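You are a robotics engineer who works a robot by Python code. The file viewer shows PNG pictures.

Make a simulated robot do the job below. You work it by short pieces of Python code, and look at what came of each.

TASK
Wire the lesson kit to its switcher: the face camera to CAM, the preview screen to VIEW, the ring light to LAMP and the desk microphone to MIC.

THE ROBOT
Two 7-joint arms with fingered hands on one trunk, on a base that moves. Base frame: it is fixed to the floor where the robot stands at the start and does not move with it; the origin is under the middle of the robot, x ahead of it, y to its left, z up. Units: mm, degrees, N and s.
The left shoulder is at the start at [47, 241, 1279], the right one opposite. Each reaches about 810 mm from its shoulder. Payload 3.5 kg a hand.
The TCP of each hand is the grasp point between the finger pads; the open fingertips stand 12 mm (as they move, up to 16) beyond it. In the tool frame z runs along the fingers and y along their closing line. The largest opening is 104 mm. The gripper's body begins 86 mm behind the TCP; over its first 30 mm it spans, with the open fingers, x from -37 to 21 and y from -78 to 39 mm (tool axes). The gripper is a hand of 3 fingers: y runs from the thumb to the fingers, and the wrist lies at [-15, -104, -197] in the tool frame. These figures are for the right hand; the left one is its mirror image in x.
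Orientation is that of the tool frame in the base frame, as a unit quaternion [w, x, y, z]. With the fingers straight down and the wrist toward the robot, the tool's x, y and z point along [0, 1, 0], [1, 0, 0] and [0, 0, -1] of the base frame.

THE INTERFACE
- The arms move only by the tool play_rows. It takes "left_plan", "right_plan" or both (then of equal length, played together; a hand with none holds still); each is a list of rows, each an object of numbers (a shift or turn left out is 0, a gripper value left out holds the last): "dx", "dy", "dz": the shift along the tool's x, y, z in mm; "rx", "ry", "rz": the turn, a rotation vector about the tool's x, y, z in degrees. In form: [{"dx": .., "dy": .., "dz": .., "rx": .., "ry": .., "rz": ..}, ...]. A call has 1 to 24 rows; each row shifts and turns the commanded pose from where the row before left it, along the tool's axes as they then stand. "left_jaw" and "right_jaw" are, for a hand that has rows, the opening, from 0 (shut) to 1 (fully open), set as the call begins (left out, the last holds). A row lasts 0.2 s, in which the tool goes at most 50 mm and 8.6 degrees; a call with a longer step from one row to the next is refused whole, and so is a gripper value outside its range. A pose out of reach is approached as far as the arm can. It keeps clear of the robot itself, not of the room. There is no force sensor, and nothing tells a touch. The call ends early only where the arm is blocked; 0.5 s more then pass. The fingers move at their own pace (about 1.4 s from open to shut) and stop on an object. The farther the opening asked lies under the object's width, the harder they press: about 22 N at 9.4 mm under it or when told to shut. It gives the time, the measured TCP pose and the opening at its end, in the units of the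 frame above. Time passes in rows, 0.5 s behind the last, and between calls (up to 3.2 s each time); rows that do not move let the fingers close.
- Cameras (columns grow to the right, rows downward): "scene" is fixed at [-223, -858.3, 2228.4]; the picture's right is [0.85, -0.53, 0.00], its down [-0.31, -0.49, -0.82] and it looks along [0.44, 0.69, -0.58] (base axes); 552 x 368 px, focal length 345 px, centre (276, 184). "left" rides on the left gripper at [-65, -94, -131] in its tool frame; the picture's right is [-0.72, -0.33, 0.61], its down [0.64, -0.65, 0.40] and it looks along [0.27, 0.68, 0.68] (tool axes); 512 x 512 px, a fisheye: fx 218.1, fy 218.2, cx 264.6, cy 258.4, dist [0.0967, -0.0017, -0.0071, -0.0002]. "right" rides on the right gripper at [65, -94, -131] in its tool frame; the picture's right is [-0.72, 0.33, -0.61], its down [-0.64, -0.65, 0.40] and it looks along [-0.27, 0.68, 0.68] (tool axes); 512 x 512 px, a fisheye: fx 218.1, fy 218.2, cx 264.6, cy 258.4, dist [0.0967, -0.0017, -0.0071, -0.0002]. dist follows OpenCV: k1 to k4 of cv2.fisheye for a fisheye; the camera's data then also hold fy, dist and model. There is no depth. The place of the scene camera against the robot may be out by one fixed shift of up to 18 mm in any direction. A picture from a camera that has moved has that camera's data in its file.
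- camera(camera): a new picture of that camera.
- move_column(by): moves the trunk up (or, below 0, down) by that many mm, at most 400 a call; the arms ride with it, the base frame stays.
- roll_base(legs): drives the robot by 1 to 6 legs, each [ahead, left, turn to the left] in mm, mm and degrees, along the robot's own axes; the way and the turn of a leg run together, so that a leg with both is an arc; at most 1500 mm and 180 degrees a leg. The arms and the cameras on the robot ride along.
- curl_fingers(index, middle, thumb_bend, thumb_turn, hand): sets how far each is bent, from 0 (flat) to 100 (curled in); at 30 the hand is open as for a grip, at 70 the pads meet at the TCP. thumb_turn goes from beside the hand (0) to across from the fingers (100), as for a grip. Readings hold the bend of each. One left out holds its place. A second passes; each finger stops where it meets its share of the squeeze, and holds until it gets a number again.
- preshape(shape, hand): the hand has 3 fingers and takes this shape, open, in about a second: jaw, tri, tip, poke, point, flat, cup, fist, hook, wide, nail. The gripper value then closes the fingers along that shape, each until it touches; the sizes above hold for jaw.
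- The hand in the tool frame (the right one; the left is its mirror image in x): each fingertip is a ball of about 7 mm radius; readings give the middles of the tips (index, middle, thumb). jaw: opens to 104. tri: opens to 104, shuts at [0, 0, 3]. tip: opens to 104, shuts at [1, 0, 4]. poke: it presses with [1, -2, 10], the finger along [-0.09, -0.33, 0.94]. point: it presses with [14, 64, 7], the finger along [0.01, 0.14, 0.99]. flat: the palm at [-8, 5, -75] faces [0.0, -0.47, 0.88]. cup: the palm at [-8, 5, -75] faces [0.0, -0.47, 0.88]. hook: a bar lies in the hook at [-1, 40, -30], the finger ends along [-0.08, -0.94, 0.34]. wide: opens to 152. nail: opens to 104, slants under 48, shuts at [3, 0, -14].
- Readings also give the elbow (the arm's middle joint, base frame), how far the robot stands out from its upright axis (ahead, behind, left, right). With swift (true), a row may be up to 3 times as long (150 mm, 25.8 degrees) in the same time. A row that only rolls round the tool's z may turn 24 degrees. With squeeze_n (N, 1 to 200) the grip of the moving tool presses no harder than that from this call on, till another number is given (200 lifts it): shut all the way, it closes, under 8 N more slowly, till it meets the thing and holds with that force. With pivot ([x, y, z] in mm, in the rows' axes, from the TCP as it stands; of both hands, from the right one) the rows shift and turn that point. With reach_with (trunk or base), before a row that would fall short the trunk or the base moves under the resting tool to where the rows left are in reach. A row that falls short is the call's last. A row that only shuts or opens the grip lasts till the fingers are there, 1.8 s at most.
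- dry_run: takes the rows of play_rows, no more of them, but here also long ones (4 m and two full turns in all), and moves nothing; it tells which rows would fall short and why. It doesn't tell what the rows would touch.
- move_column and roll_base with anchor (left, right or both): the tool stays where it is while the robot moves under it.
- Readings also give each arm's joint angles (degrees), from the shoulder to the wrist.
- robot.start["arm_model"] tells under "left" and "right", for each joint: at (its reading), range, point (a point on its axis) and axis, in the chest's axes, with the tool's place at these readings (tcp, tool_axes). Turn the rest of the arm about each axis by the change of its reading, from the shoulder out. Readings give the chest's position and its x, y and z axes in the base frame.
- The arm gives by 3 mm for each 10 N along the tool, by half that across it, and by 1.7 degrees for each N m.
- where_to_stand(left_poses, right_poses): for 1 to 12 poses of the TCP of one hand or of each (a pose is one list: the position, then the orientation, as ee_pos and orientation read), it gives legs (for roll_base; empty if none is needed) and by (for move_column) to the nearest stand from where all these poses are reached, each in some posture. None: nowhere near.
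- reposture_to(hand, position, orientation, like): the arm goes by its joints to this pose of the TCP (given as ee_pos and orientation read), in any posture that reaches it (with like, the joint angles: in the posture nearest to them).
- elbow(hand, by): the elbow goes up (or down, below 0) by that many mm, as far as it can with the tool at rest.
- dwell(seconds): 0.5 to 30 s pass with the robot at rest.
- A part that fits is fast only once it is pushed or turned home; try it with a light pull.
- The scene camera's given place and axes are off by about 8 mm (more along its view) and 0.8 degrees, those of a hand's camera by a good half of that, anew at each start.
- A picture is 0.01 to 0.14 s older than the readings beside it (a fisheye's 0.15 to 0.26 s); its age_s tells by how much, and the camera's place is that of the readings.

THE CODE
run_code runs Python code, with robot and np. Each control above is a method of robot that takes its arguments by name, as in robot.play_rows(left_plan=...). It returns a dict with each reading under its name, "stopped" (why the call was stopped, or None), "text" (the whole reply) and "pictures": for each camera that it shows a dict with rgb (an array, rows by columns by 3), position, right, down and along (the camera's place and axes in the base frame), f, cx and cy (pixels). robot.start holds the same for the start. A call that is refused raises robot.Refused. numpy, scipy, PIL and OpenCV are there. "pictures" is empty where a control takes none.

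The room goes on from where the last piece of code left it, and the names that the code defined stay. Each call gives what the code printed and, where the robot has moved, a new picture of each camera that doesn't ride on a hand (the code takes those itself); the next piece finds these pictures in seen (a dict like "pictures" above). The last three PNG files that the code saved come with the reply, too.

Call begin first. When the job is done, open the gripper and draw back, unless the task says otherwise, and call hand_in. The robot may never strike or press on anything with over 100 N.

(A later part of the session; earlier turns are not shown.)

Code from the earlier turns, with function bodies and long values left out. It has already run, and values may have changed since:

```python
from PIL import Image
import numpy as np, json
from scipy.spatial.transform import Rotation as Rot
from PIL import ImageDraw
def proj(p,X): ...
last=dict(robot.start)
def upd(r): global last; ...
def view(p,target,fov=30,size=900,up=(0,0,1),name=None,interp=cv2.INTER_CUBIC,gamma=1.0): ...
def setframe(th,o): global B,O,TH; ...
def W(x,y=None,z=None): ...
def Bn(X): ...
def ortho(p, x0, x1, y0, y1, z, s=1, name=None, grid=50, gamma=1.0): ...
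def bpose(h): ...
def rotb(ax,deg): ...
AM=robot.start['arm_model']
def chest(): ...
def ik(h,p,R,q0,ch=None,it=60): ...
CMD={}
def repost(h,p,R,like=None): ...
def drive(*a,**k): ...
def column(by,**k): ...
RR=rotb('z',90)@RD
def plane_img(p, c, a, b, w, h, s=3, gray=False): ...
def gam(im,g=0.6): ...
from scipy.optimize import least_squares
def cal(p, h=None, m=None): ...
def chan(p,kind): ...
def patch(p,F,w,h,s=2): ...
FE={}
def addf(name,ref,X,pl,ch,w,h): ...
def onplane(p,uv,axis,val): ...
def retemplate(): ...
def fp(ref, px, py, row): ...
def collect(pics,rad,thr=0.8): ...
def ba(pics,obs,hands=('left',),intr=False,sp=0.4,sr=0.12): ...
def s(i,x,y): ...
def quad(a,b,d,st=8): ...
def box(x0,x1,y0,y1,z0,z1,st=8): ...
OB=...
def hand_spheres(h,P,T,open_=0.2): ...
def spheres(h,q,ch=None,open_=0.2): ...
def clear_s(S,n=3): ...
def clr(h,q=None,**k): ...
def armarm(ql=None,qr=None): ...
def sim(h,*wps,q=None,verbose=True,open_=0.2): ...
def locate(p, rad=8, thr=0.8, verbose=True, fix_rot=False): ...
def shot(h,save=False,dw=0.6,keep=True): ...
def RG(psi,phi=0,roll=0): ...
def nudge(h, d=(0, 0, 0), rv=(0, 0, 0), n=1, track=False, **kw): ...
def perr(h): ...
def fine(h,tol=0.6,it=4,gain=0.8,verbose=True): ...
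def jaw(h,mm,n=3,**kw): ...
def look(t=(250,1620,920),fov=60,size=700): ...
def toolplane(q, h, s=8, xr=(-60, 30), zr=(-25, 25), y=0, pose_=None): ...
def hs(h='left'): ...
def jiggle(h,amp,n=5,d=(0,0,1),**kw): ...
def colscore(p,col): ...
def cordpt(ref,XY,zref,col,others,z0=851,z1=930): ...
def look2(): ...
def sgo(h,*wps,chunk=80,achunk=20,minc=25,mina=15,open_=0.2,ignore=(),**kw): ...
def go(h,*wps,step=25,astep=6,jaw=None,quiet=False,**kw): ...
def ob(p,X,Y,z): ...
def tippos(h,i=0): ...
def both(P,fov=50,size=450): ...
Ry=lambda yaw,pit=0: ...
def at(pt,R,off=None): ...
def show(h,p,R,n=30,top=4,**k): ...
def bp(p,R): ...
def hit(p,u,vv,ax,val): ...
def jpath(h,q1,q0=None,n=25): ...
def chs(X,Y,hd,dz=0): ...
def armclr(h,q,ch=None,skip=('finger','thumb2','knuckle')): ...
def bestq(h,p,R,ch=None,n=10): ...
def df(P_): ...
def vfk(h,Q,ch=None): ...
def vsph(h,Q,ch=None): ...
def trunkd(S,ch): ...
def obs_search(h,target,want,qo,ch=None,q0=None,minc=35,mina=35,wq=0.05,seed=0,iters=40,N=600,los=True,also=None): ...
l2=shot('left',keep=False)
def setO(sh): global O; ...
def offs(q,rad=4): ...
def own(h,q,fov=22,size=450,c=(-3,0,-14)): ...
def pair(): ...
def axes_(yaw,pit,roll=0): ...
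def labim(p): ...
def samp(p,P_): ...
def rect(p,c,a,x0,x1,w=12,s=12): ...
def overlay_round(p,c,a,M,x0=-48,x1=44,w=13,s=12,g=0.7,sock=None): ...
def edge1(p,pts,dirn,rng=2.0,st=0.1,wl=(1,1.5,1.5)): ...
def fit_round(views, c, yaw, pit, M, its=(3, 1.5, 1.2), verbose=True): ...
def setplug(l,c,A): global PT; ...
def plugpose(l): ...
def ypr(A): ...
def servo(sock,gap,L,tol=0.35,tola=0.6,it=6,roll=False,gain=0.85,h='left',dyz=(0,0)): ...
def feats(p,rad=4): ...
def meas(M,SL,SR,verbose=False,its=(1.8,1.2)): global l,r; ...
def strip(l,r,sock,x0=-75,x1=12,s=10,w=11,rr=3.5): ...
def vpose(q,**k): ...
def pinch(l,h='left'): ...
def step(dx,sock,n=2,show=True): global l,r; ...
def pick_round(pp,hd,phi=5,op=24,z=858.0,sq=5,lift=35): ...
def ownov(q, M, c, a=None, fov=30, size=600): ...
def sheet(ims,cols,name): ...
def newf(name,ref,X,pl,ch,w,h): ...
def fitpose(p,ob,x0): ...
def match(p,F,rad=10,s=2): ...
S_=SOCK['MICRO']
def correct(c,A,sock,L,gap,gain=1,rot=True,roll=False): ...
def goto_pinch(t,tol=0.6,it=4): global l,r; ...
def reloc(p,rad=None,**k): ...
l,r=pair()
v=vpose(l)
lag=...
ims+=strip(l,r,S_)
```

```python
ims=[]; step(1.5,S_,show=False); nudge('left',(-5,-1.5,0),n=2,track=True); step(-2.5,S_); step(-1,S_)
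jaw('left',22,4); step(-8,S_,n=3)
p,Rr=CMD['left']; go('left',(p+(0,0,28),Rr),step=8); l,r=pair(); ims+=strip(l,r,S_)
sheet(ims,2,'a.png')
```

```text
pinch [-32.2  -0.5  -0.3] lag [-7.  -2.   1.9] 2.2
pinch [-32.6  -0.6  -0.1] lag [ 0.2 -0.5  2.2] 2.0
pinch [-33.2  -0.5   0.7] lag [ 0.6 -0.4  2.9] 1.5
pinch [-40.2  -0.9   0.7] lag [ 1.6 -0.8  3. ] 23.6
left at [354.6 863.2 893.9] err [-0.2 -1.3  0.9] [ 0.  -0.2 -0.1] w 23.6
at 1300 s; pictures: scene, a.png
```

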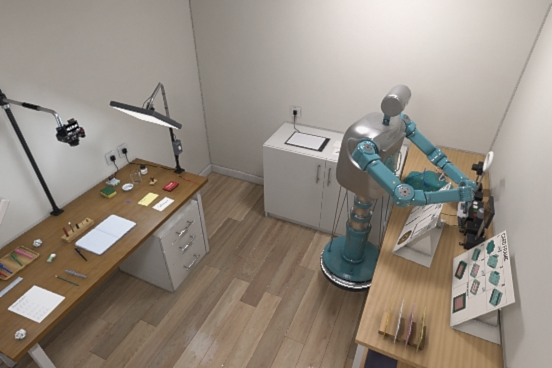

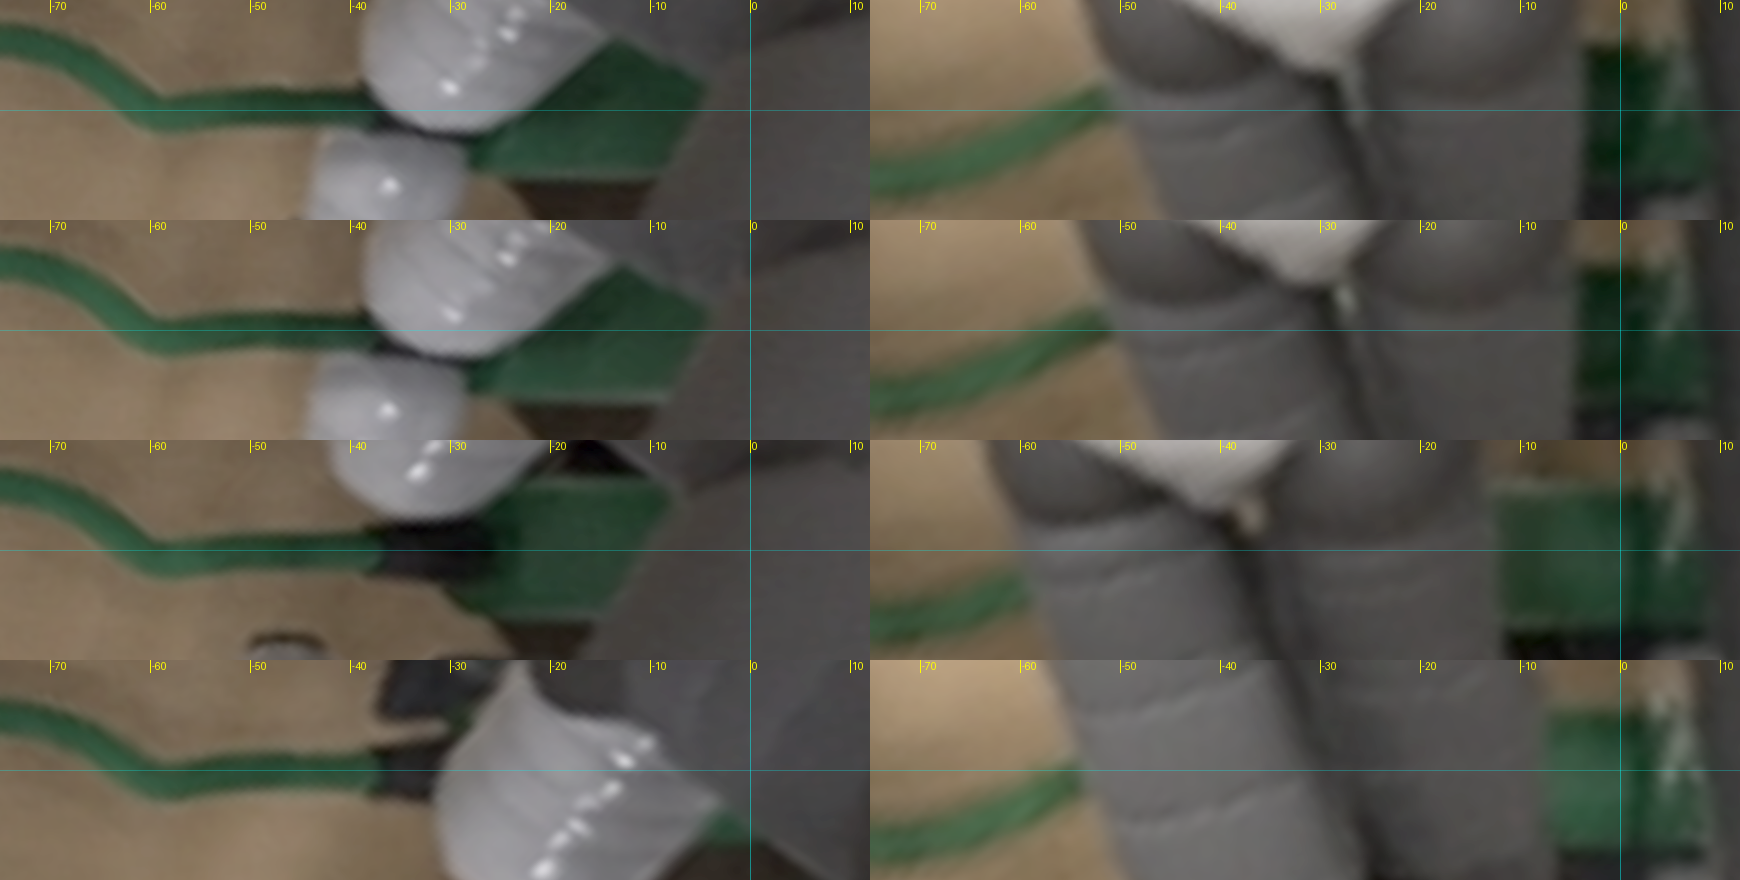

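```python
MP=[]
sgo('left',at((338,880,920),RG(-15,5)),minc=15,step=15); MP.append(reloc(shot('left',keep=False)))
sgo('left',at((335,960,935),RG(-5,5)),minc=15,step=15); MP.append(reloc(shot('left',keep=False)))
sgo('left',at((340,1000,935),RG(20,5)),minc=15,step=15); MP.append(reloc(shot('left',keep=False)))
sgo('left',at((335,1000,960),RG(40,0)),minc=15,step=15); MP.append(reloc(shot('left',keep=False))); MP.append(reloc(shot('right',keep=False,dw=0)))
print([(p['nf'],np.round(Bn(p['position']))) for p in MP])
ims=[gam(plane_img(p,np.array([391.2,810,885]),np.array([0,-1.,0]),np.array([0,0,1.]),190,70,4.5),.65) for p in MP[1:]+[reloc(l2)]]
ims+=[np.array(ortho(MP[-1],140,400,720,1060,855,2.5))]
sheet(ims,2,'a.png')
```

```text
left at [342.7 879.3 908.2] err [0.6 0.4 1.9] w 23.6 q [61, 11, -57, 55, 80, -66, -65] min clear (38, 'mic', 'palm')
left at [338.7 961.8 924.4] err [-0.5  2.1  3.1] w 23.6 q [56, 29, -56, 78, 78, -64, -48] min clear (46, 'boxes', 'finger')
left at [ 344.2 1000.5  920.7] err [ 0.3 -1.  -0.6] w 23.6 q [49, 37, -54, 92, 60, -58, -15] min clear (35, 'boxes', 'finger')
left at [ 338.1 1001.5  947.7] err [ 0.8 -0.5  1.7] w 23.6 q [47, 38, -50, 101, 48, -65, 13] min clear (45, 'boxes', 'finger')
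[(2, array([ 296.,  987., 1026.])), (9, array([ 274., 1058., 1042.])), (7, array([ 244., 1061., 1040.])), (7, array([ 230., 1032., 1071.])), (4, array([ 328.,  698., 1122.]))]
at 1309 s; pictures: scene, a.png
```

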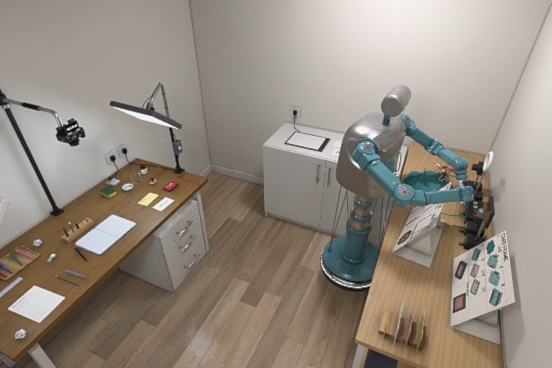

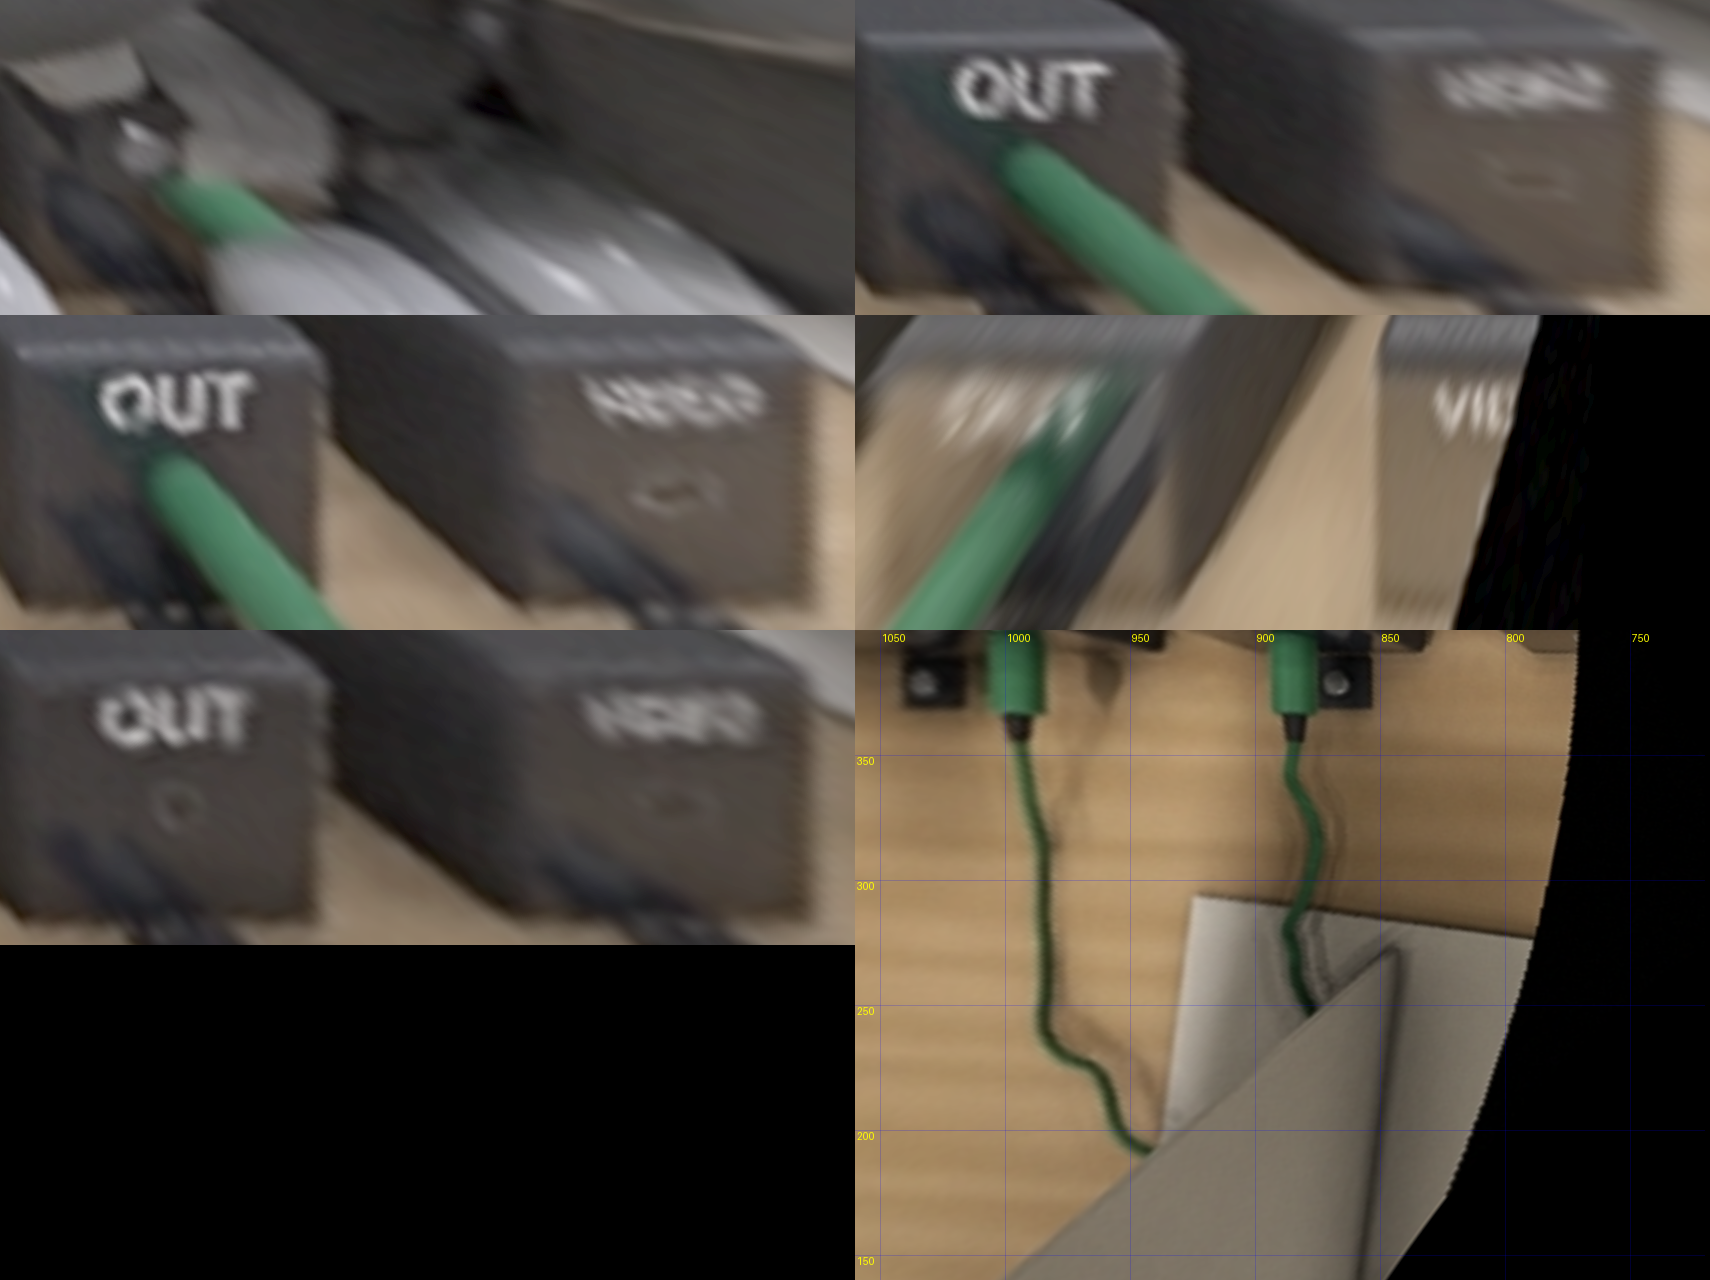

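```python
P_=OB['card']; 
def drawpts(v,P_,col=(255,0,0)):
    im=Image.fromarray(gam(v['rgb'],.8)); d=ImageDraw.Draw(im)
    for u in proj(v,W(P_)): d.point(tuple(u),fill=col); d.point((u[0]+1,u[1]),fill=col)
    return np.array(im)
v1=view(MP[1],W((240,850,950)),90,850); v2=view(MP[-1],W((270,830,920)),90,850)
sheet([drawpts(v1,P_),drawpts(v2,P_)],2,'a.png')
print(P_.min(0),P_.max(0)); m=(P_[:,2]>900)&(P_[:,2]<1000); print(np.round(P_[m][np.argsort(-P_[m][:,0])[:10]]))
```

```text
[ 50. 524. 853.] [ 272.  947. 1113.]
[[259. 877. 905.]
 [258. 869. 905.]
 [257. 877. 913.]
 [257. 861. 905.]
 [256. 869. 913.]
 [256. 853. 905.]
 [255. 877. 920.]
 [255. 861. 913.]
 [254. 845. 905.]
 [254. 869. 920.]]
at 1309 s; pictures: a.png
```

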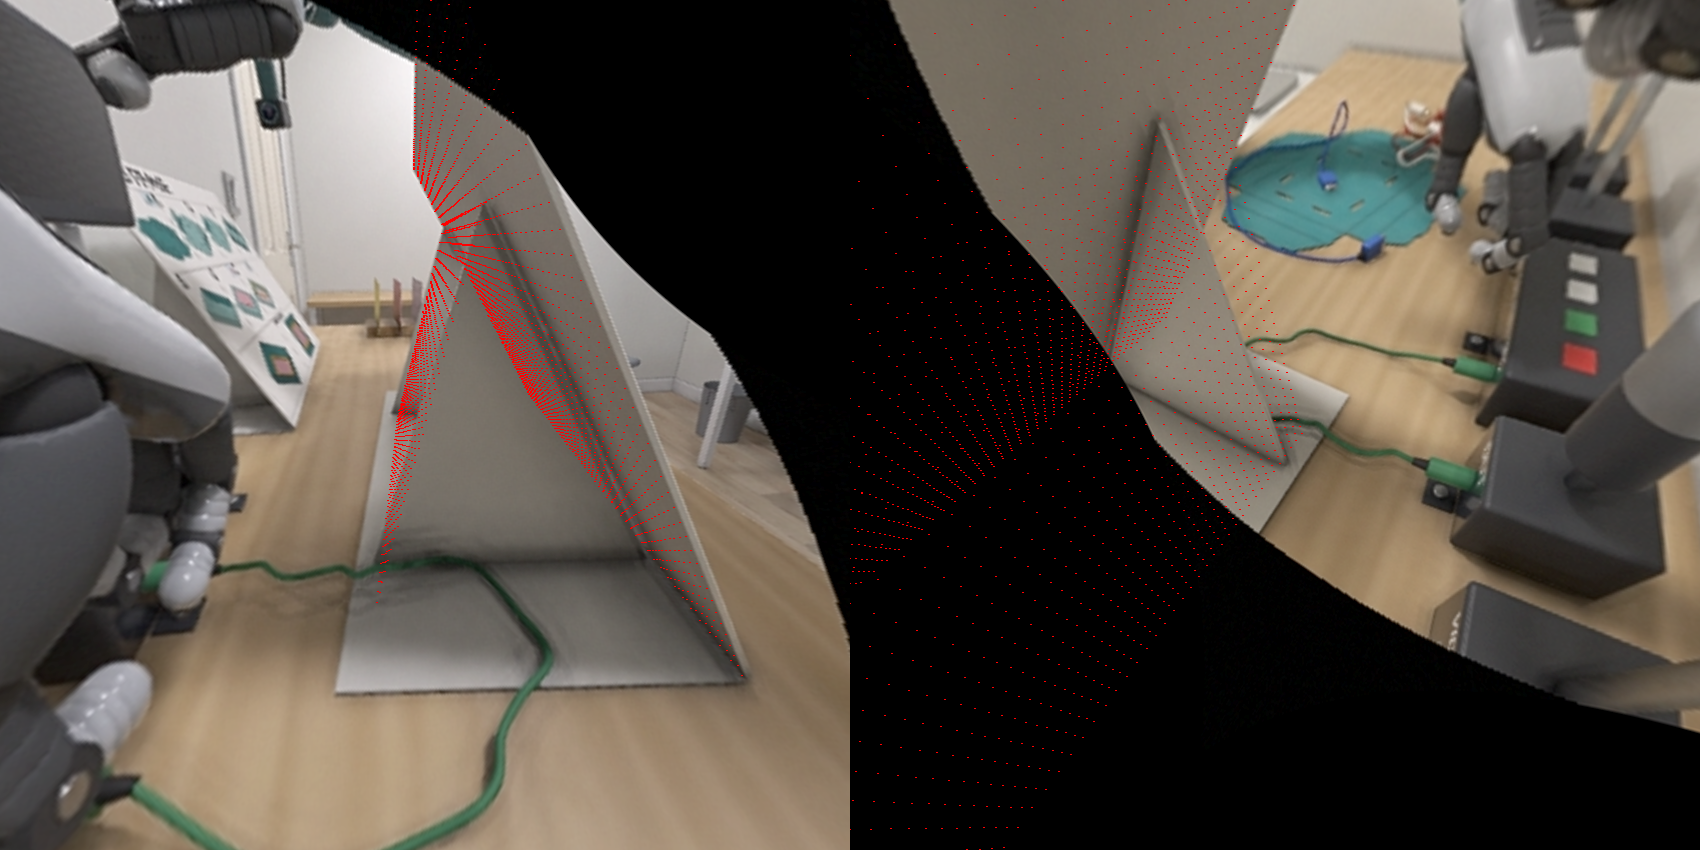

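```python
TP=np.array([-1,0,4.])
def bestq2(h,p,R,ch):
    lo,hi=np.array(AM[h]['range']).T; out=[]
    for q0 in ([50,20,-50,60,70,-55,-50],[70,15,-87,50,90,-36,-40],[90,20,-120,60,110,-20,-70]):
        q,ok=ik(h,np.array(p,float),R,q0,ch,it=80)
        if ok:
            S=[s for s in spheres(h,q,ch) if s[2] in('fore','upper','wrist','roll','cam','cammount')]; c=clear_s(S,1)[0]
            out.append((round(np.min(np.minimum(q-lo,hi-q))),c,np.round(q).astype(int).tolist()))
    return out
for stand in [(-203,940,-25,0),(-203,940,-35,0),(-203,940,-35,60),(-203,980,-35,0),(-203,980,-40,40),(-203,900,-30,60),(-203,960,-45,60)]:
    ch=chs(*stand); print(stand)
    for phi in (5,12):
        print('   ',phi,bestq2('left',*at((372,756,881),RG(0,phi),TP),ch)[:2])
```

```text
(-203, 940, -25, 0)
    5 [(35, (-3, 'card', 'fore'), [59, 12, -51, 51, 67, -56, -46]), (40, (6, 'mic', 'roll'), [72, 17, -85, 51, 94, -42, -43])]
    12 [(38, (-7, 'card', 'fore'), [56, 15, -54, 61, 59, -53, -40]), (43, (1, 'card', 'fore'), [73, 20, -91, 61, 83, -35, -31])]
(-203, 940, -35, 0)
    5 [(52, (6, 'mic', 'roll'), [51, 29, -48, 70, 65, -56, -35]), (58, (6, 'mic', 'roll'), [72, 36, -89, 70, 89, -36, -29])]
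    12 [(54, (9, 'card', 'fore'), [49, 31, -51, 77, 57, -52, -29]), (53, (19, 'card', 'fore'), [74, 38, -94, 77, 74, -31, -15])]
(-203, 940, -35, 60)
    5 [(47, (2, 'card', 'fore'), [48, 24, -48, 59, 67, -49, -44]), (54, (6, 'mic', 'roll'), [64, 31, -86, 59, 93, -33, -40])]
    12 [(50, (-5, 'card', 'fore'), [46, 27, -51, 66, 58, -45, -37]), (53, (13, 'card', 'fore'), [67, 33, -94, 66, 77, -25, -23])]
(-203, 980, -35, 0)
    5 [(45, (6, 'mic', 'roll'), [55, 22, -49, 61, 64, -55, -36]), (51, (6, 'mic', 'roll'), [72, 28, -87, 61, 90, -38, -31])]
    12 [(47, (8, 'card', 'fore'), [53, 24, -52, 69, 56, -52, -30]), (53, (17, 'card', 'fore'), [75, 30, -94, 69, 76, -32, -17])]
(-203, 980, -40, 40)
    5 [(50, (6, 'mic', 'roll'), [49, 27, -47, 62, 64, -50, -37]), (57, (6, 'mic', 'roll'), [68, 34, -88, 62, 90, -32, -30])]
    12 [(52, (6, 'card', 'fore'), [47, 29, -50, 70, 55, -47, -29]), (52, (21, 'card', 'fore'), [70, 36, -95, 70, 72, -27, -13])]
(-203, 900, -30, 60)
    5 [(46, (-5, 'card', 'fore'), [48, 23, -48, 58, 69, -51, -49]), (52, (6, 'mic', 'roll'), [64, 29, -85, 58, 95, -35, -45])]
    12 [(49, (-13, 'card', 'fore'), [46, 26, -51, 67, 60, -46, -42]), (54, (6, 'card', 'fore'), [66, 32, -93, 67, 82, -27, -31])]
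(-203, 960, -45, 60)
    5 [(60, (6, 'mic', 'roll'), [41, 37, -45, 70, 66, -47, -34]), (57, (6, 'mic', 'roll'), [64, 44, -90, 70, 88, -26, -27])]
    12 [(61, (9, 'card', 'fore'), [39, 38, -47, 77, 55, -43, -27]), (50, (23, 'card', 'cam'), [67, 45, -97, 77, 65, -22, -4])]
at 1309 s; pictures: none, as the robot has not moved
```

```python
ch2=chs(-203,950,-37,20)
o=bestq2('left',*at((372,756,881),RG(0,11),TP),ch2); print(o)
qL=[o[1][2],ik('left',*at((355,756,881),RG(0,11),TP),o[1][2],ch2)[0]]
for sd,want in enumerate([(320,600,1100),(280,620,1160)]):
    obs_search('right',(385,756,881),want,qL,ch2,minc=35,mina=30,seed=sd,wq=0.05)
def RGr(psi,phi=0): return rotb('z',psi)@rotb('y',-phi)@RR
print(np.round(RR,2))
TPr=np.array([1,0,4.])
for stand in [(-190,900,0,0),(-190,900,0,60),(-195,900,15,40),(-195,950,20,40),(-195,990,0,0)]:
    ch=chs(*stand); print(stand)
    for phi in (5,12):
        out=[]
        for q0 in ([50,20,-50,60,70,-55,-50],[90,20,-110,60,110,-30,-60],[110,5,-150,60,140,-20,-60]):
            q,ok=ik('right',*at((372,756,881),RGr(0,phi),TPr),q0,ch,it=80)
            if ok: out.append((clear_s([s for s in spheres('right',q,ch) if s[2] in('fore','upper','wrist','roll','cam','cammount')],1)[0],np.round(q).astype(int).tolist()))
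        print('   ',phi,sorted(out)[-1:] )
```

```text
[(54, (8, 'card', 'fore'), [47, 31, -50, 74, 57, -50, -30]), (53, (21, 'card', 'fore'), [71, 38, -94, 74, 75, -29, -16]), (7, (21, 'mic', 'roll'), [95, 27, -140, 74, 113, -5, -23])]
[79, -11, -70, 34, 100, -57, -160] {'cam': array([ 284.,  596., 1118.]), 'dist': 303, 'clear': 35, 'arms': 30, 'margin': 12, 'off': 24, 'mask': 82, 'J': 46} tcp [ 379.  721. 1057.] z [0.9, 0.14, -0.42]
[78, -5, -63, 48, 110, -59, -160] {'cam': array([ 280.,  620., 1160.]), 'dist': 328, 'clear': 48, 'arms': 37, 'margin': 12, 'off': 48, 'mask': 81, 'J': 3} tcp [ 362.  766. 1143.] z [0.9, 0.34, -0.27]
[[-1.  0.  0.]
 [ 0.  1.  0.]
 [ 0.  0. -1.]]
(-190, 900, 0, 0)
    5 [((3, 'card', 'fore'), [86, 22, -120, 50, 150, -47, -93])]
    12 [((2, 'card', 'fore'), [87, 27, -120, 62, 146, -35, -93])]
(-190, 900, 0, 60)
    5 [((3, 'card', 'fore'), [75, 15, -114, 32, 150, -51, -102])]
    12 [((2, 'card', 'fore'), [76, 23, -113, 49, 144, -38, -100])]
(-195, 900, 15, 40)
    5 [((13, 'screen', 'roll'), [82, 46, -118, 67, 147, -35, -93])]
    12 [((21, 'card', 'fore'), [80, 50, -115, 75, 138, -26, -91])]
(-195, 950, 20, 40)
    5 [((13, 'screen', 'roll'), [80, 59, -117, 71, 148, -37, -100])]
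    12 [((20, 'card', 'fore'), [77, 64, -113, 79, 142, -29, -100])]
(-195, 990, 0, 0)
    5 [((-8, 'card', 'fore'), [83, 28, -116, 41, 151, -57, -103])]
    12 [((-10, 'card', 'fore'), [84, 35, -115, 55, 147, -46, -104])]
at 1309 s; pictures: none, as the robot has not moved
```

```python
sgo('left',at((300,1130,960),RG(30,5)),minc=15); upd(robot.preshape(hand='left',shape='tip')); jaw('left',30,3,squeeze_n=12); hs('left')
sgo('left',((270,1190,920),RG(10,10)),minc=15)
A1=reloc(shot('left',keep=False))
sgo('left',((220,1290,920),RG(-20,10)),minc=15)
A2=reloc(shot('left',keep=False)); print(A1['nf'],A1['shift'],A2['nf'],A2['shift'])
sheet([np.array(ortho(A1,220,300,1080,1160,861,8,grid=10)),np.array(ortho(A2,120,200,1210,1290,863,8,grid=10)),view(A1,W((255,1120,860)),20,640,gamma=.8)['rgb'],view(A2,W((160,1250,858)),20,640,gamma=.8)['rgb']],2,'a.png')
```

```text
left at [ 304.  1132.8  947.8] err [0.3 0.7 1.5] w 23.6 q [37, 64, -47, 113, 64, -52, -6] min clear (64, 'boxes', 'finger')
  z [ 303.8 1132.6  948.1] w 29.4 [[0.0, 22.9, 4.1], [8.6, -3.5, -46.6], [0.5, -23.4, 2.4]] [58.0, 93.0, 58.0, 100.0]
left at [ 270.1 1191.4  921.2] err [0.1 1.4 1.2] w 30.0 q [29, 76, -48, 112, 86, -39, -45] min clear (78, 'table', 'finger')
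left at [ 220.8 1292.7  920.8] err [0.8 2.7 0.8] w 30.0 q [20, 88, -46, 101, 127, -54, -109] min clear (79, 'table', 'finger')
4 [ 0.6 -1.  -1.1  0.  -0.  -0.2] 3 [ 1.7 -2.1  0.  -0.1  0.   0.1]
at 1320 s; pictures: scene, a.png
```

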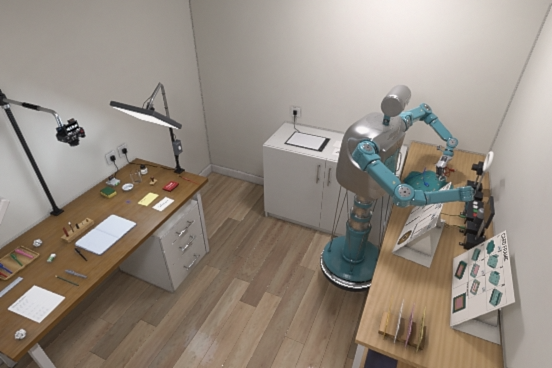

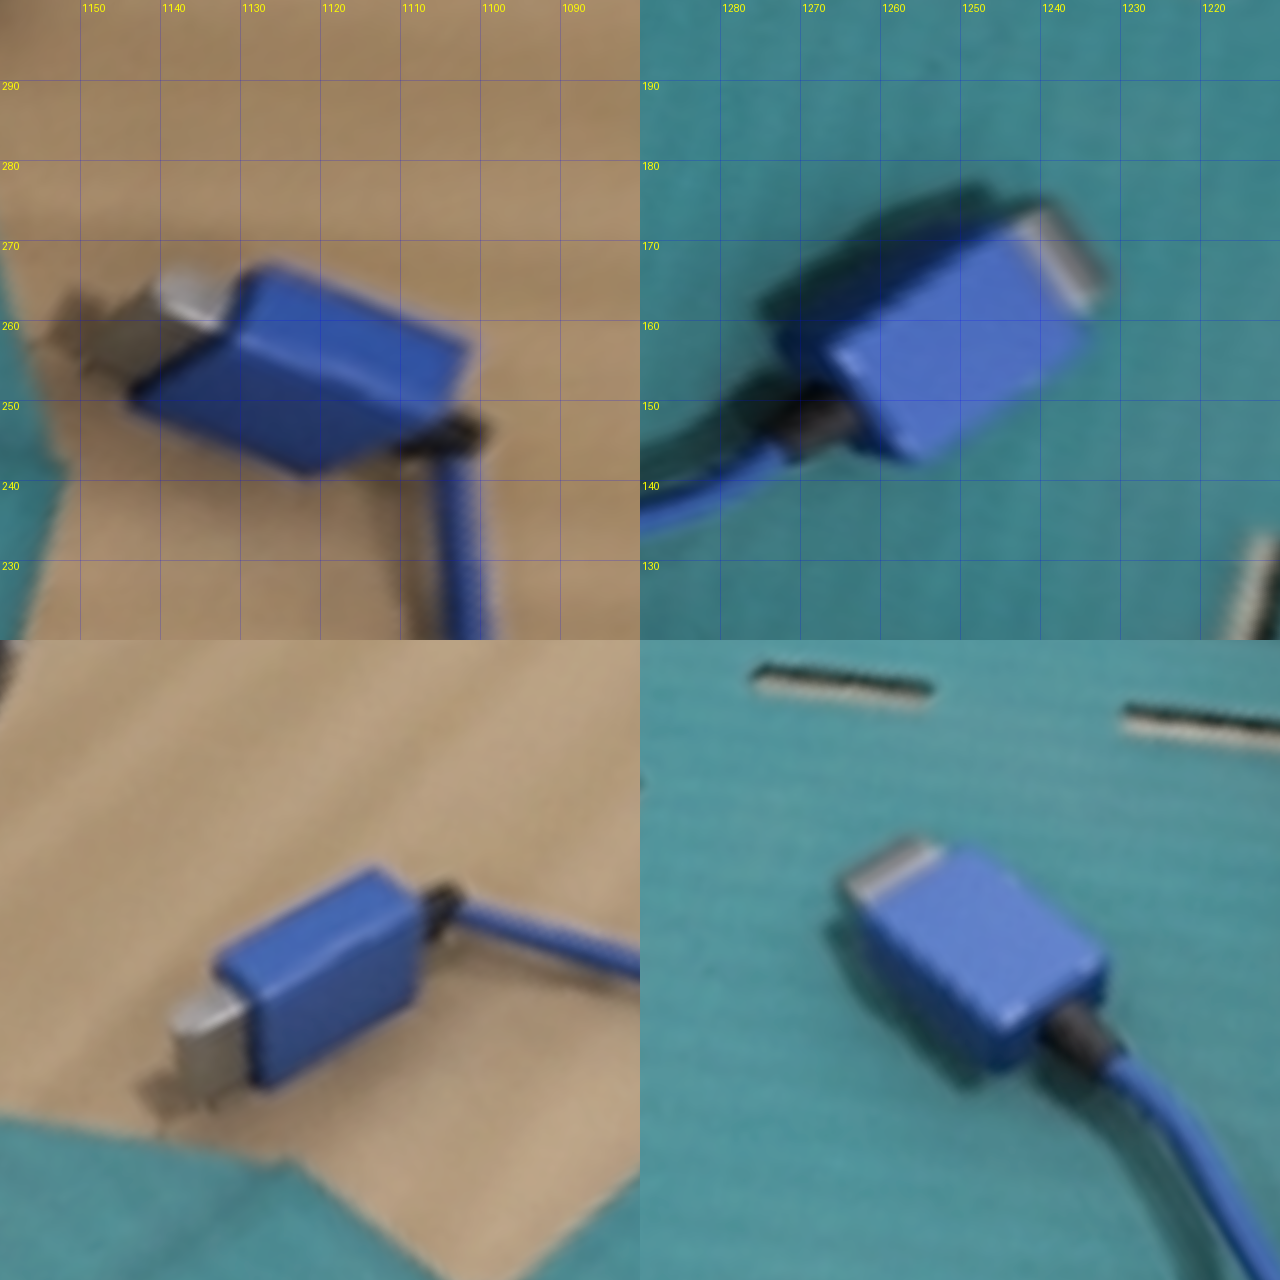

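```python
jaw('left',60,4); hs('left'); th=np.array(last['left_fingertips'][2]); Rk=RG(66,8); y=Rk[:,1]; c=np.array([254,1122,867.])
sgo('left',((250,1200,930),RG(30,10)),at(c-y*16+(0,0,30),Rk,th),minc=15)
go('left',at(c-y*16,Rk,th),step=8); q0=shot('left',keep=False)
go('left',at(c-y*1,Rk,th),step=3); q1=shot('left',keep=False)
sheet([view(q,W((256,1120,860)),40,700,gamma=.8)['rgb'] for q in (q0,q1)],2,'a.png')
```

```text
z [ 220.9 1292.7  920.8] w 59.2 [[0.6, 36.8, 4.1], [8.6, -3.5, -46.6], [-0.6, -37.8, 3.4]] [47.0, 93.0, 49.0, 100.0]
left at [ 274.  1111.4  903.9] err [ 0.  -1.9  3.4] w 59.2 q [24, 49, -45, 123, 17, -75, 44] min clear (63, 'table', 'finger')
left at [ 275.1 1114.7  870.8] err [1.1 1.5 0.3] [-0.  -0.1  0. ] w 59.1
left at [ 289.  1106.7  873.6] err [ 1.4 -0.5  3.1] [-0.  -0.1 -0.1] w 59.1
at 1331 s; pictures: scene, a.png
```

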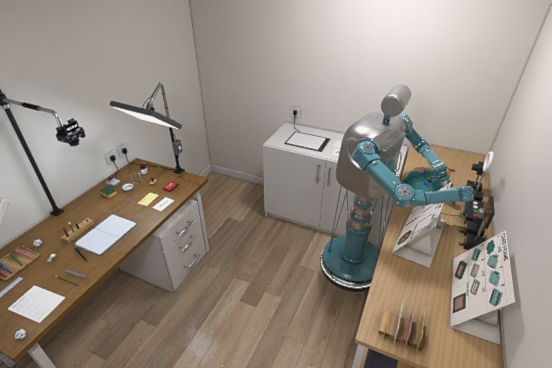

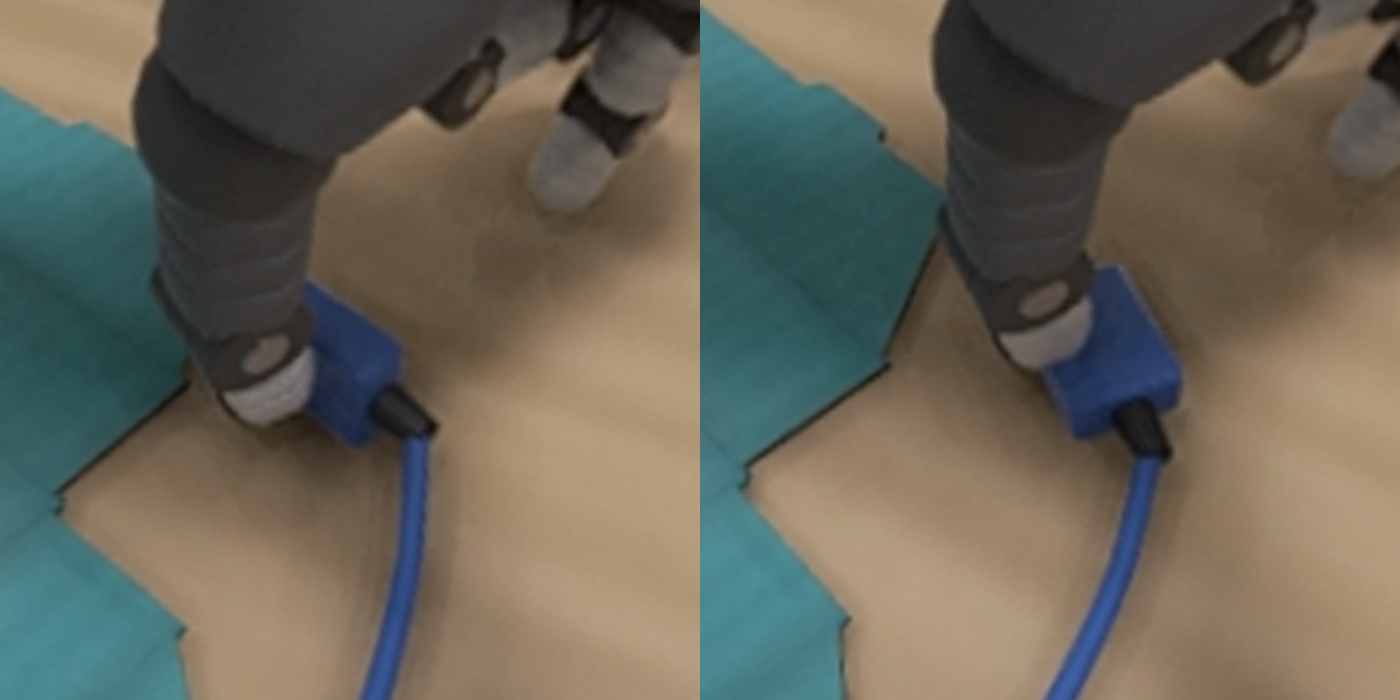

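```python
p,Rr=CMD['left']; go('left',(p+(0,0,35),Rr),step=10); jaw('left',34,3)
sgo('left',((290,1170,915),RG(45,10)),minc=15); A1=reloc(shot('left',keep=False))
sgo('left',((320,1140,905),RG(10,10)),minc=15); A2=reloc(shot('left',keep=False)); print(A1['nf'],A1['shift'],A2['nf'],A2['shift'])
sheet([np.array(ortho(x,230,310,1070,1150,861,10,grid=10,gamma=.8)) for x in (A1,A2)],2,'a.png')
```

```text
left at [ 287.2 1108.9  907.7] err [-0.4  1.7  2.2] [-0.  -0.1  0. ] w 59.1
left at [ 290.6 1169.1  917.7] err [ 0.6 -0.9  2.7] w 32.3 q [24, 67, -43, 120, 39, -51, 19] min clear (68, 'boxes', 'finger')
left at [ 321.6 1139.4  904.1] err [ 1.6 -0.6 -0.9] w 32.3 q [38, 60, -51, 100, 80, -48, -43] min clear (52, 'boxes', 'finger')
11 [ 0.6  0.5  1.1 -0.2 -0.1 -0.2] 2 [ 0.3 -1.4  1.1 -0.  -0.  -0. ]
at 1338 s; pictures: scene, a.png
```

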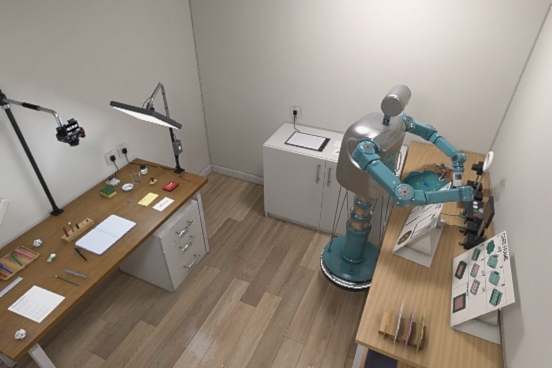

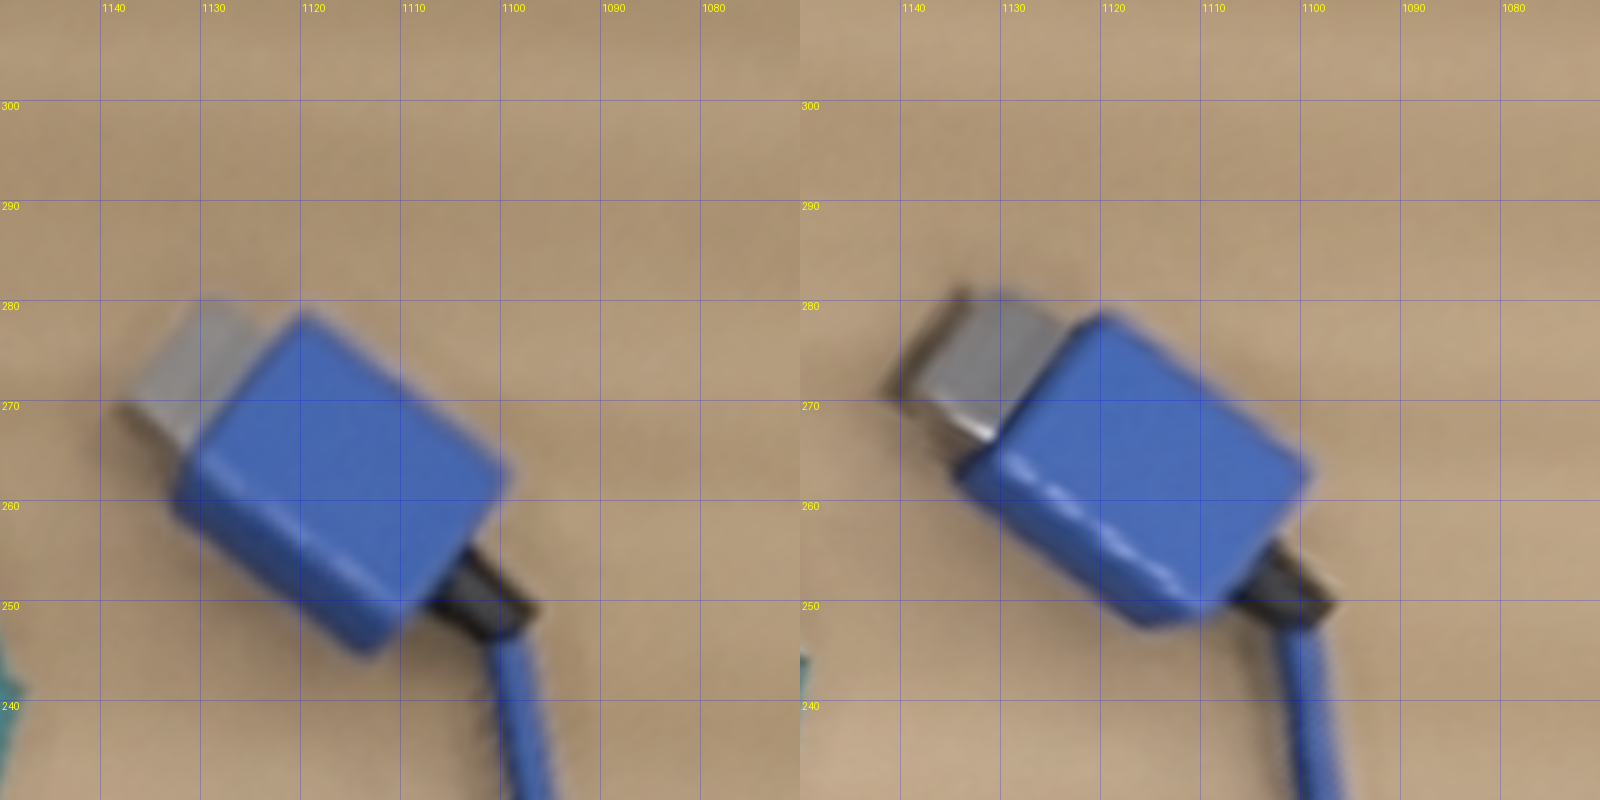

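```python
FLAT=dict(L=26.5,Wd=19.2,H=10.2,r=1.0,tl=10.0,tw=13.9,th=4.5,tr=1.0)
def boxes(M): return dict(body=(np.array([-M['L']/2,0,0]),np.array([M['L'],M['Wd'],M['H']])/2,M['r']),tip=(np.array([M['tl']/2-2,0,0]),np.array([M['tl']+4,M['tw'],M['th']])/2,M['tr']))
def inbox(o,P_,c,h):
    d=P_-o; d=np.where(np.abs(d)<1e-9,1e-9,d); t1=(c-h-o)/d; t2=(c+h-o)/d; return np.minimum(t1,t2).max(-1)<np.maximum(t1,t2).min(-1)
def sil(p,c,A,M,seg=4.5):
    # silhouette pieces in the plug frame: (part, points, outward normal, edge key)
    o=A.T@(Bn(p['position'])-c); out=[]; BX=boxes(M)
    for nm,(bc,bh,r_) in BX.items():
        h=bh-r_
        for ax in range(3):
            i,j=[k for k in range(3) if k!=ax]
            for si in (1,-1):
                for sj in (1,-1):
                    vi=si*(o[i]-bc[i])>h[i]; vj=sj*(o[j]-bc[j])>h[j]
                    if vi==vj: continue
                    lo_,hi_=bc[ax]-h[ax]+0.8,bc[ax]+h[ax]-0.8
                    if hi_-lo_<1.5: continue
                    n=max(1,int(round((hi_-lo_)/seg)))
                    for k in range(n):
                        P_=np.tile(bc,(7,1)).astype(float); P_[:,i]+=si*h[i]; P_[:,j]+=sj*h[j]; P_[:,ax]=np.linspace(lo_+(hi_-lo_)*k/n,lo_+(hi_-lo_)*(k+1)/n,7)
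                        e=np.eye(3)[ax]; nn=np.cross(e,P_[3]-o); nn/=np.linalg.norm(nn); nn*=np.sign(nn[i]*si+nn[j]*sj); P_=P_+nn*r_
                        oc,oh,_=BX['tip' if nm=='body' else 'body']
                        if nm=='tip' and (P_[:,0].min()<0.3 or inbox(o,P_,oc,oh+0.7).any()): continue
                        if nm=='body' and inbox(o,P_,np.array([-M['L']-5,0,0]),np.array([5,4,4.])).any(): continue
                        out.append((nm,P_,nn,(ax,si,sj,k)))
    return out
def iscol(Lab,col): return (Lab[2]<-10 and Lab[1]>-3) if col=='blue' else (Lab[1]>16)
def fit_flat(views,c,A,M,col,its=(2.2,1.4,1.1),dims=(),verbose=True,prior=(3,3,3,4,5,5),ref=None):
    # views: (pic, tip_xmin or None)
    c=np.array(c,float); A=A.copy(); M=dict(M); c0,A0=(c.copy(),A.copy()) if ref is None else ref
    for rng in its:
        rows=[];rhs=[];wt=[];used=[]
        for p,tmin in views:
            for nm,P_,nn,key in sil(p,c,A,M):
                Pw=c+P_@A.T; nw=A@nn
                if nm=='tip' and (tmin is None or P_[:,0].min()<tmin): continue
                f=edge1(p,Pw,nw,rng)
                if f is None or f[1]<2.5: continue
                if nm=='body':
                    ins=samp(p,Pw+nw*(f[0]-1.3)); ou=samp(p,Pw+nw*(f[0]+1.8))
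                    if not all(iscol(x,col) for x in ins) or any(iscol(x,col) for x in ou): continue
                m=P_[3]; J=np.r_[nw,np.radians(1)*np.cross(A@m,nw)]
                Dm=dict(L=-nn[0]*(m[0]<-M['L']+3),Wd=abs(nn[1])/2,H=abs(nn[2])/2) if nm=='body' else dict(tl=nn[0]*(m[0]>M['tl']-3),tw=abs(nn[1])/2,th=abs(nn[2])/2)
                rows.append(np.r_[J,[Dm.get(k,0) for k in dims]]); rhs.append(f[0]); wt.append(min(1,f[1]/8)/0.18); used.append((p,Pw[3]+nw*f[0],nm))
        rows=np.array(rows);rhs=np.array(rhs);wt=np.array(wt); cur=np.r_[c-c0,np.degrees(Rot.from_matrix(A@A0.T).as_rotvec()),np.zeros(len(dims))]
        s=least_squares(lambda x:np.r_[(rows@x-rhs)*wt,(x+cur)/np.r_[prior,[0.7]*len(dims)]],np.zeros(6+len(dims)),loss='soft_l1',f_scale=1.5)
        c=c+s.x[:3]; A=Rot.from_rotvec(np.radians(s.x[3:6])).as_matrix()@A
        for k,v in zip(dims,s.x[6:]): M[k]+=v
    res=rhs-rows@s.x; sd=np.sqrt(np.diag(np.linalg.inv(s.jac.T@s.jac))); global USED; USED=used
    if verbose: print('shoulder',np.round(c,2).tolist(),'ypr',np.round(ypr(A),1).tolist(),'tip',np.round(c+A[:,0]*M['tl'],2).tolist(),'n',len(rhs),'mad %.2f'%np.median(np.abs(res)),'sd',np.round(sd[:6],2).tolist(),{k:round(M[k],2) for k in dims})
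    return c,A,M
def overlay_flat(p,c,A,M,span=62,size=620,sock=None,g=.7,ctr=-10):
    o=Bn(p['position']); t=c+A[:,0]*ctr; fov=2*np.degrees(np.arctan(span/2/np.linalg.norm(t-o))); n=np.cross(A[:,0],t-o)
    v=view(p,W(t),fov,(size,int(size*.62)),up=-(B@n),gamma=g); I=Image.fromarray(v['rgb']); d=ImageDraw.Draw(I,'RGBA')
    for nm,P_,nn,key in sil(p,c,A,M): d.line([tuple(u) for u in proj(v,W(c+P_[[0,-1]]@A.T))],fill=(255,255,0,170))
    for q,P_,nm in globals().get('USED',[]):
        if q is p: u=proj(v,W(P_)); d.ellipse([u[0]-2,u[1]-2,u[0]+2,u[1]+2],fill=(0,255,0,220))
    if sock is not None: d.line([tuple(u) for u in proj(v,W(np.array(sock)+np.array([[0,7,2.3],[0,-7,2.3],[0,-7,-2.3],[0,7,-2.3],[0,7,2.3]])))],fill=(0,255,255,220))
    return np.array(I)
Af=axes_(52.7,0); cf=np.array([263.5,1114.6,856.1])+Af[:,0]*13.2
cf,Af,Mf=fit_flat([(A1,0),(A2,0)],cf,Af,FLAT,'blue',dims=('L','Wd','H','tl','tw','th'),prior=(3,3,0.4,0.5,0.5,5))
sheet([overlay_flat(p,cf,Af,Mf,size=880) for p in (A1,A2)],2,'a.png')
```

```text
shoulder [271.67, 1125.36, 857.52] ypr [50.6, -0.4, 0.0] tip [277.68, 1132.67, 857.46] n 42 mad 0.18 sd [0.18, 0.16, 0.33, 0.52, 0.52, 0.45] {'L': np.float64(26.86), 'Wd': np.float64(20.15), 'H': np.float64(8.52), 'tl': np.float64(9.46), 'tw': np.float64(12.62), 'th': np.float64(4.27)}
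at 1338 s; pictures: a.png
```

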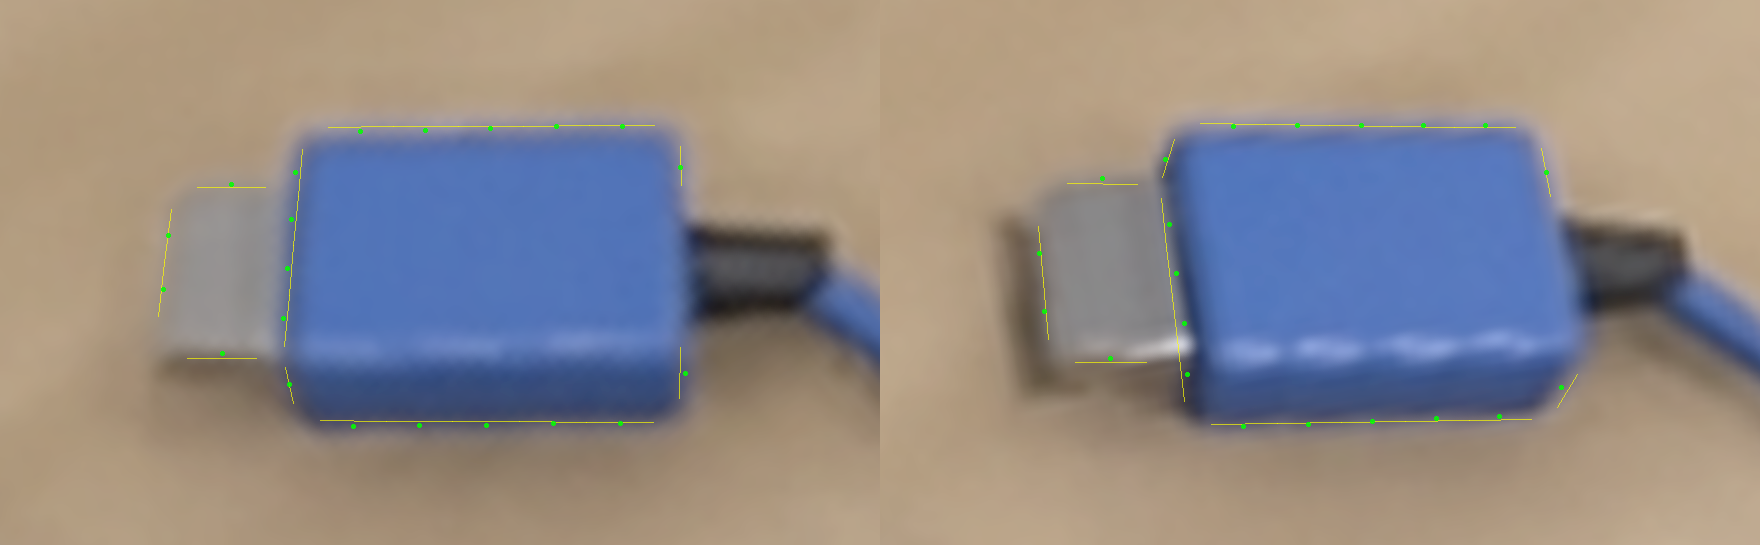

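```python
for r_ in (1.5,2.0,2.5):
    M0=dict(FLAT,r=r_,L=27,Wd=20,H=10,tr=1.5,tl=9.6); c_=cf.copy(); c_[2]=856.2
    c2,A2_,M2=fit_flat([(A1,0),(A2,0)],c_,Af,M0,'blue',dims=('L','Wd','H','tl','tw','th'),prior=(3,3,0.4,0.5,0.5,5))
R12=RG(0,12)
q=sim('left',at((262,1112,870),RG(51,12),TP),at((300,1080,900),RG(20,12),TP),at((355,1009,881),R12,TP),at((372,1009,881),R12,TP))
qL=[ik('left',*at((x,1009,881),R12,TP),q)[0] for x in (350,372)]
V=obs_search('right',(385,1009,881),(310,850,1060),qL,minc=38,mina=35,seed=1,wq=0.1)
p,Rr=CMD['right']; sim('right',(p+(0,0,70),Rr),(V[1]+(0,0,90),V[2]),(V[1],V[2]))
```

```text
shoulder [271.74, 1125.38, 857.54] ypr [50.2, -0.7, -0.0] tip [277.81, 1132.68, 857.43] n 42 mad 0.20 sd [0.18, 0.16, 0.32, 0.5, 0.5, 0.44] {'L': np.float64(26.83), 'Wd': np.float64(20.6), 'H': np.float64(8.52), 'tl': np.float64(9.5), 'tw': np.float64(13.05), 'th': np.float64(4.36)}
shoulder [272.0, 1125.3, 857.22] ypr [50.1, -0.6, 0.0] tip [278.03, 1132.51, 857.13] n 38 mad 0.17 sd [0.18, 0.17, 0.33, 0.49, 0.49, 0.45] {'L': np.float64(26.77), 'Wd': np.float64(21.1), 'H': np.float64(8.51), 'tl': np.float64(9.4), 'tw': np.float64(13.08), 'th': np.float64(4.36)}
shoulder [272.05, 1125.37, 857.27] ypr [50.0, -0.5, -0.0] tip [278.04, 1132.51, 857.18] n 38 mad 0.16 sd [0.18, 0.16, 0.33, 0.49, 0.49, 0.45] {'L': np.float64(26.91), 'Wd': np.float64(21.5), 'H': np.float64(8.57), 'tl': np.float64(9.32), 'tw': np.float64(13.12), 'th': np.float64(4.3)}
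[ 262.1 1112.1  874.1] ok q [21, 52, -47, 121, 17, -63, 32] margin 23 clear (33, 'table', 'finger') arms (254, 'palm2', 'finger')
[ 300.1 1080.1  904.1] ok q [39, 55, -56, 110, 52, -49, -10] margin 34 clear (43, 'table', 'finger') arms (208, 'palm2', 'finger')
[ 355.1 1009.   885.1] ok q [52, 38, -62, 82, 76, -50, -49] margin 61 clear (20, 'boxes', 'finger') arms (162, 'palm2', 'finger')
[ 372.1 1009.   885.1] ok q [54, 36, -62, 77, 79, -51, -53] margin 59 clear (3, 'boxes', 'finger') arms (163, 'palm2', 'finger')
[91, -2, -110, 50, 145, -28, -118] {'cam': array([ 312.,  848., 1076.]), 'dist': 263, 'clear': 38, 'arms': 35, 'margin': 19, 'off': 30, 'mask': 103, 'J': 36} tcp [ 417.  970. 1027.] z [0.7, 0.16, -0.69]
[ 380.   860.3 1177. ] ok q [80, 21, -62, 68, 118, -62, -144] margin 28 clear (43, 'screen', 'thumb2') arms (272, 'knuckle', 'finger')
[ 417.5  969.7 1116.5] ok q [88, 1, -80, 55, 104, -45, -94] margin 24 clear (45, 'screen', 'thumb2') arms (179, 'palm2', 'finger')
[ 417.5  969.7 1026.5] ok q [78, -1, -80, 50, 104, -40, -103] margin 22 clear (25, 'card', 'fore') arms (128, 'knuckle', 'finger')
at 1338 s; pictures: none, as the robot has not moved
```

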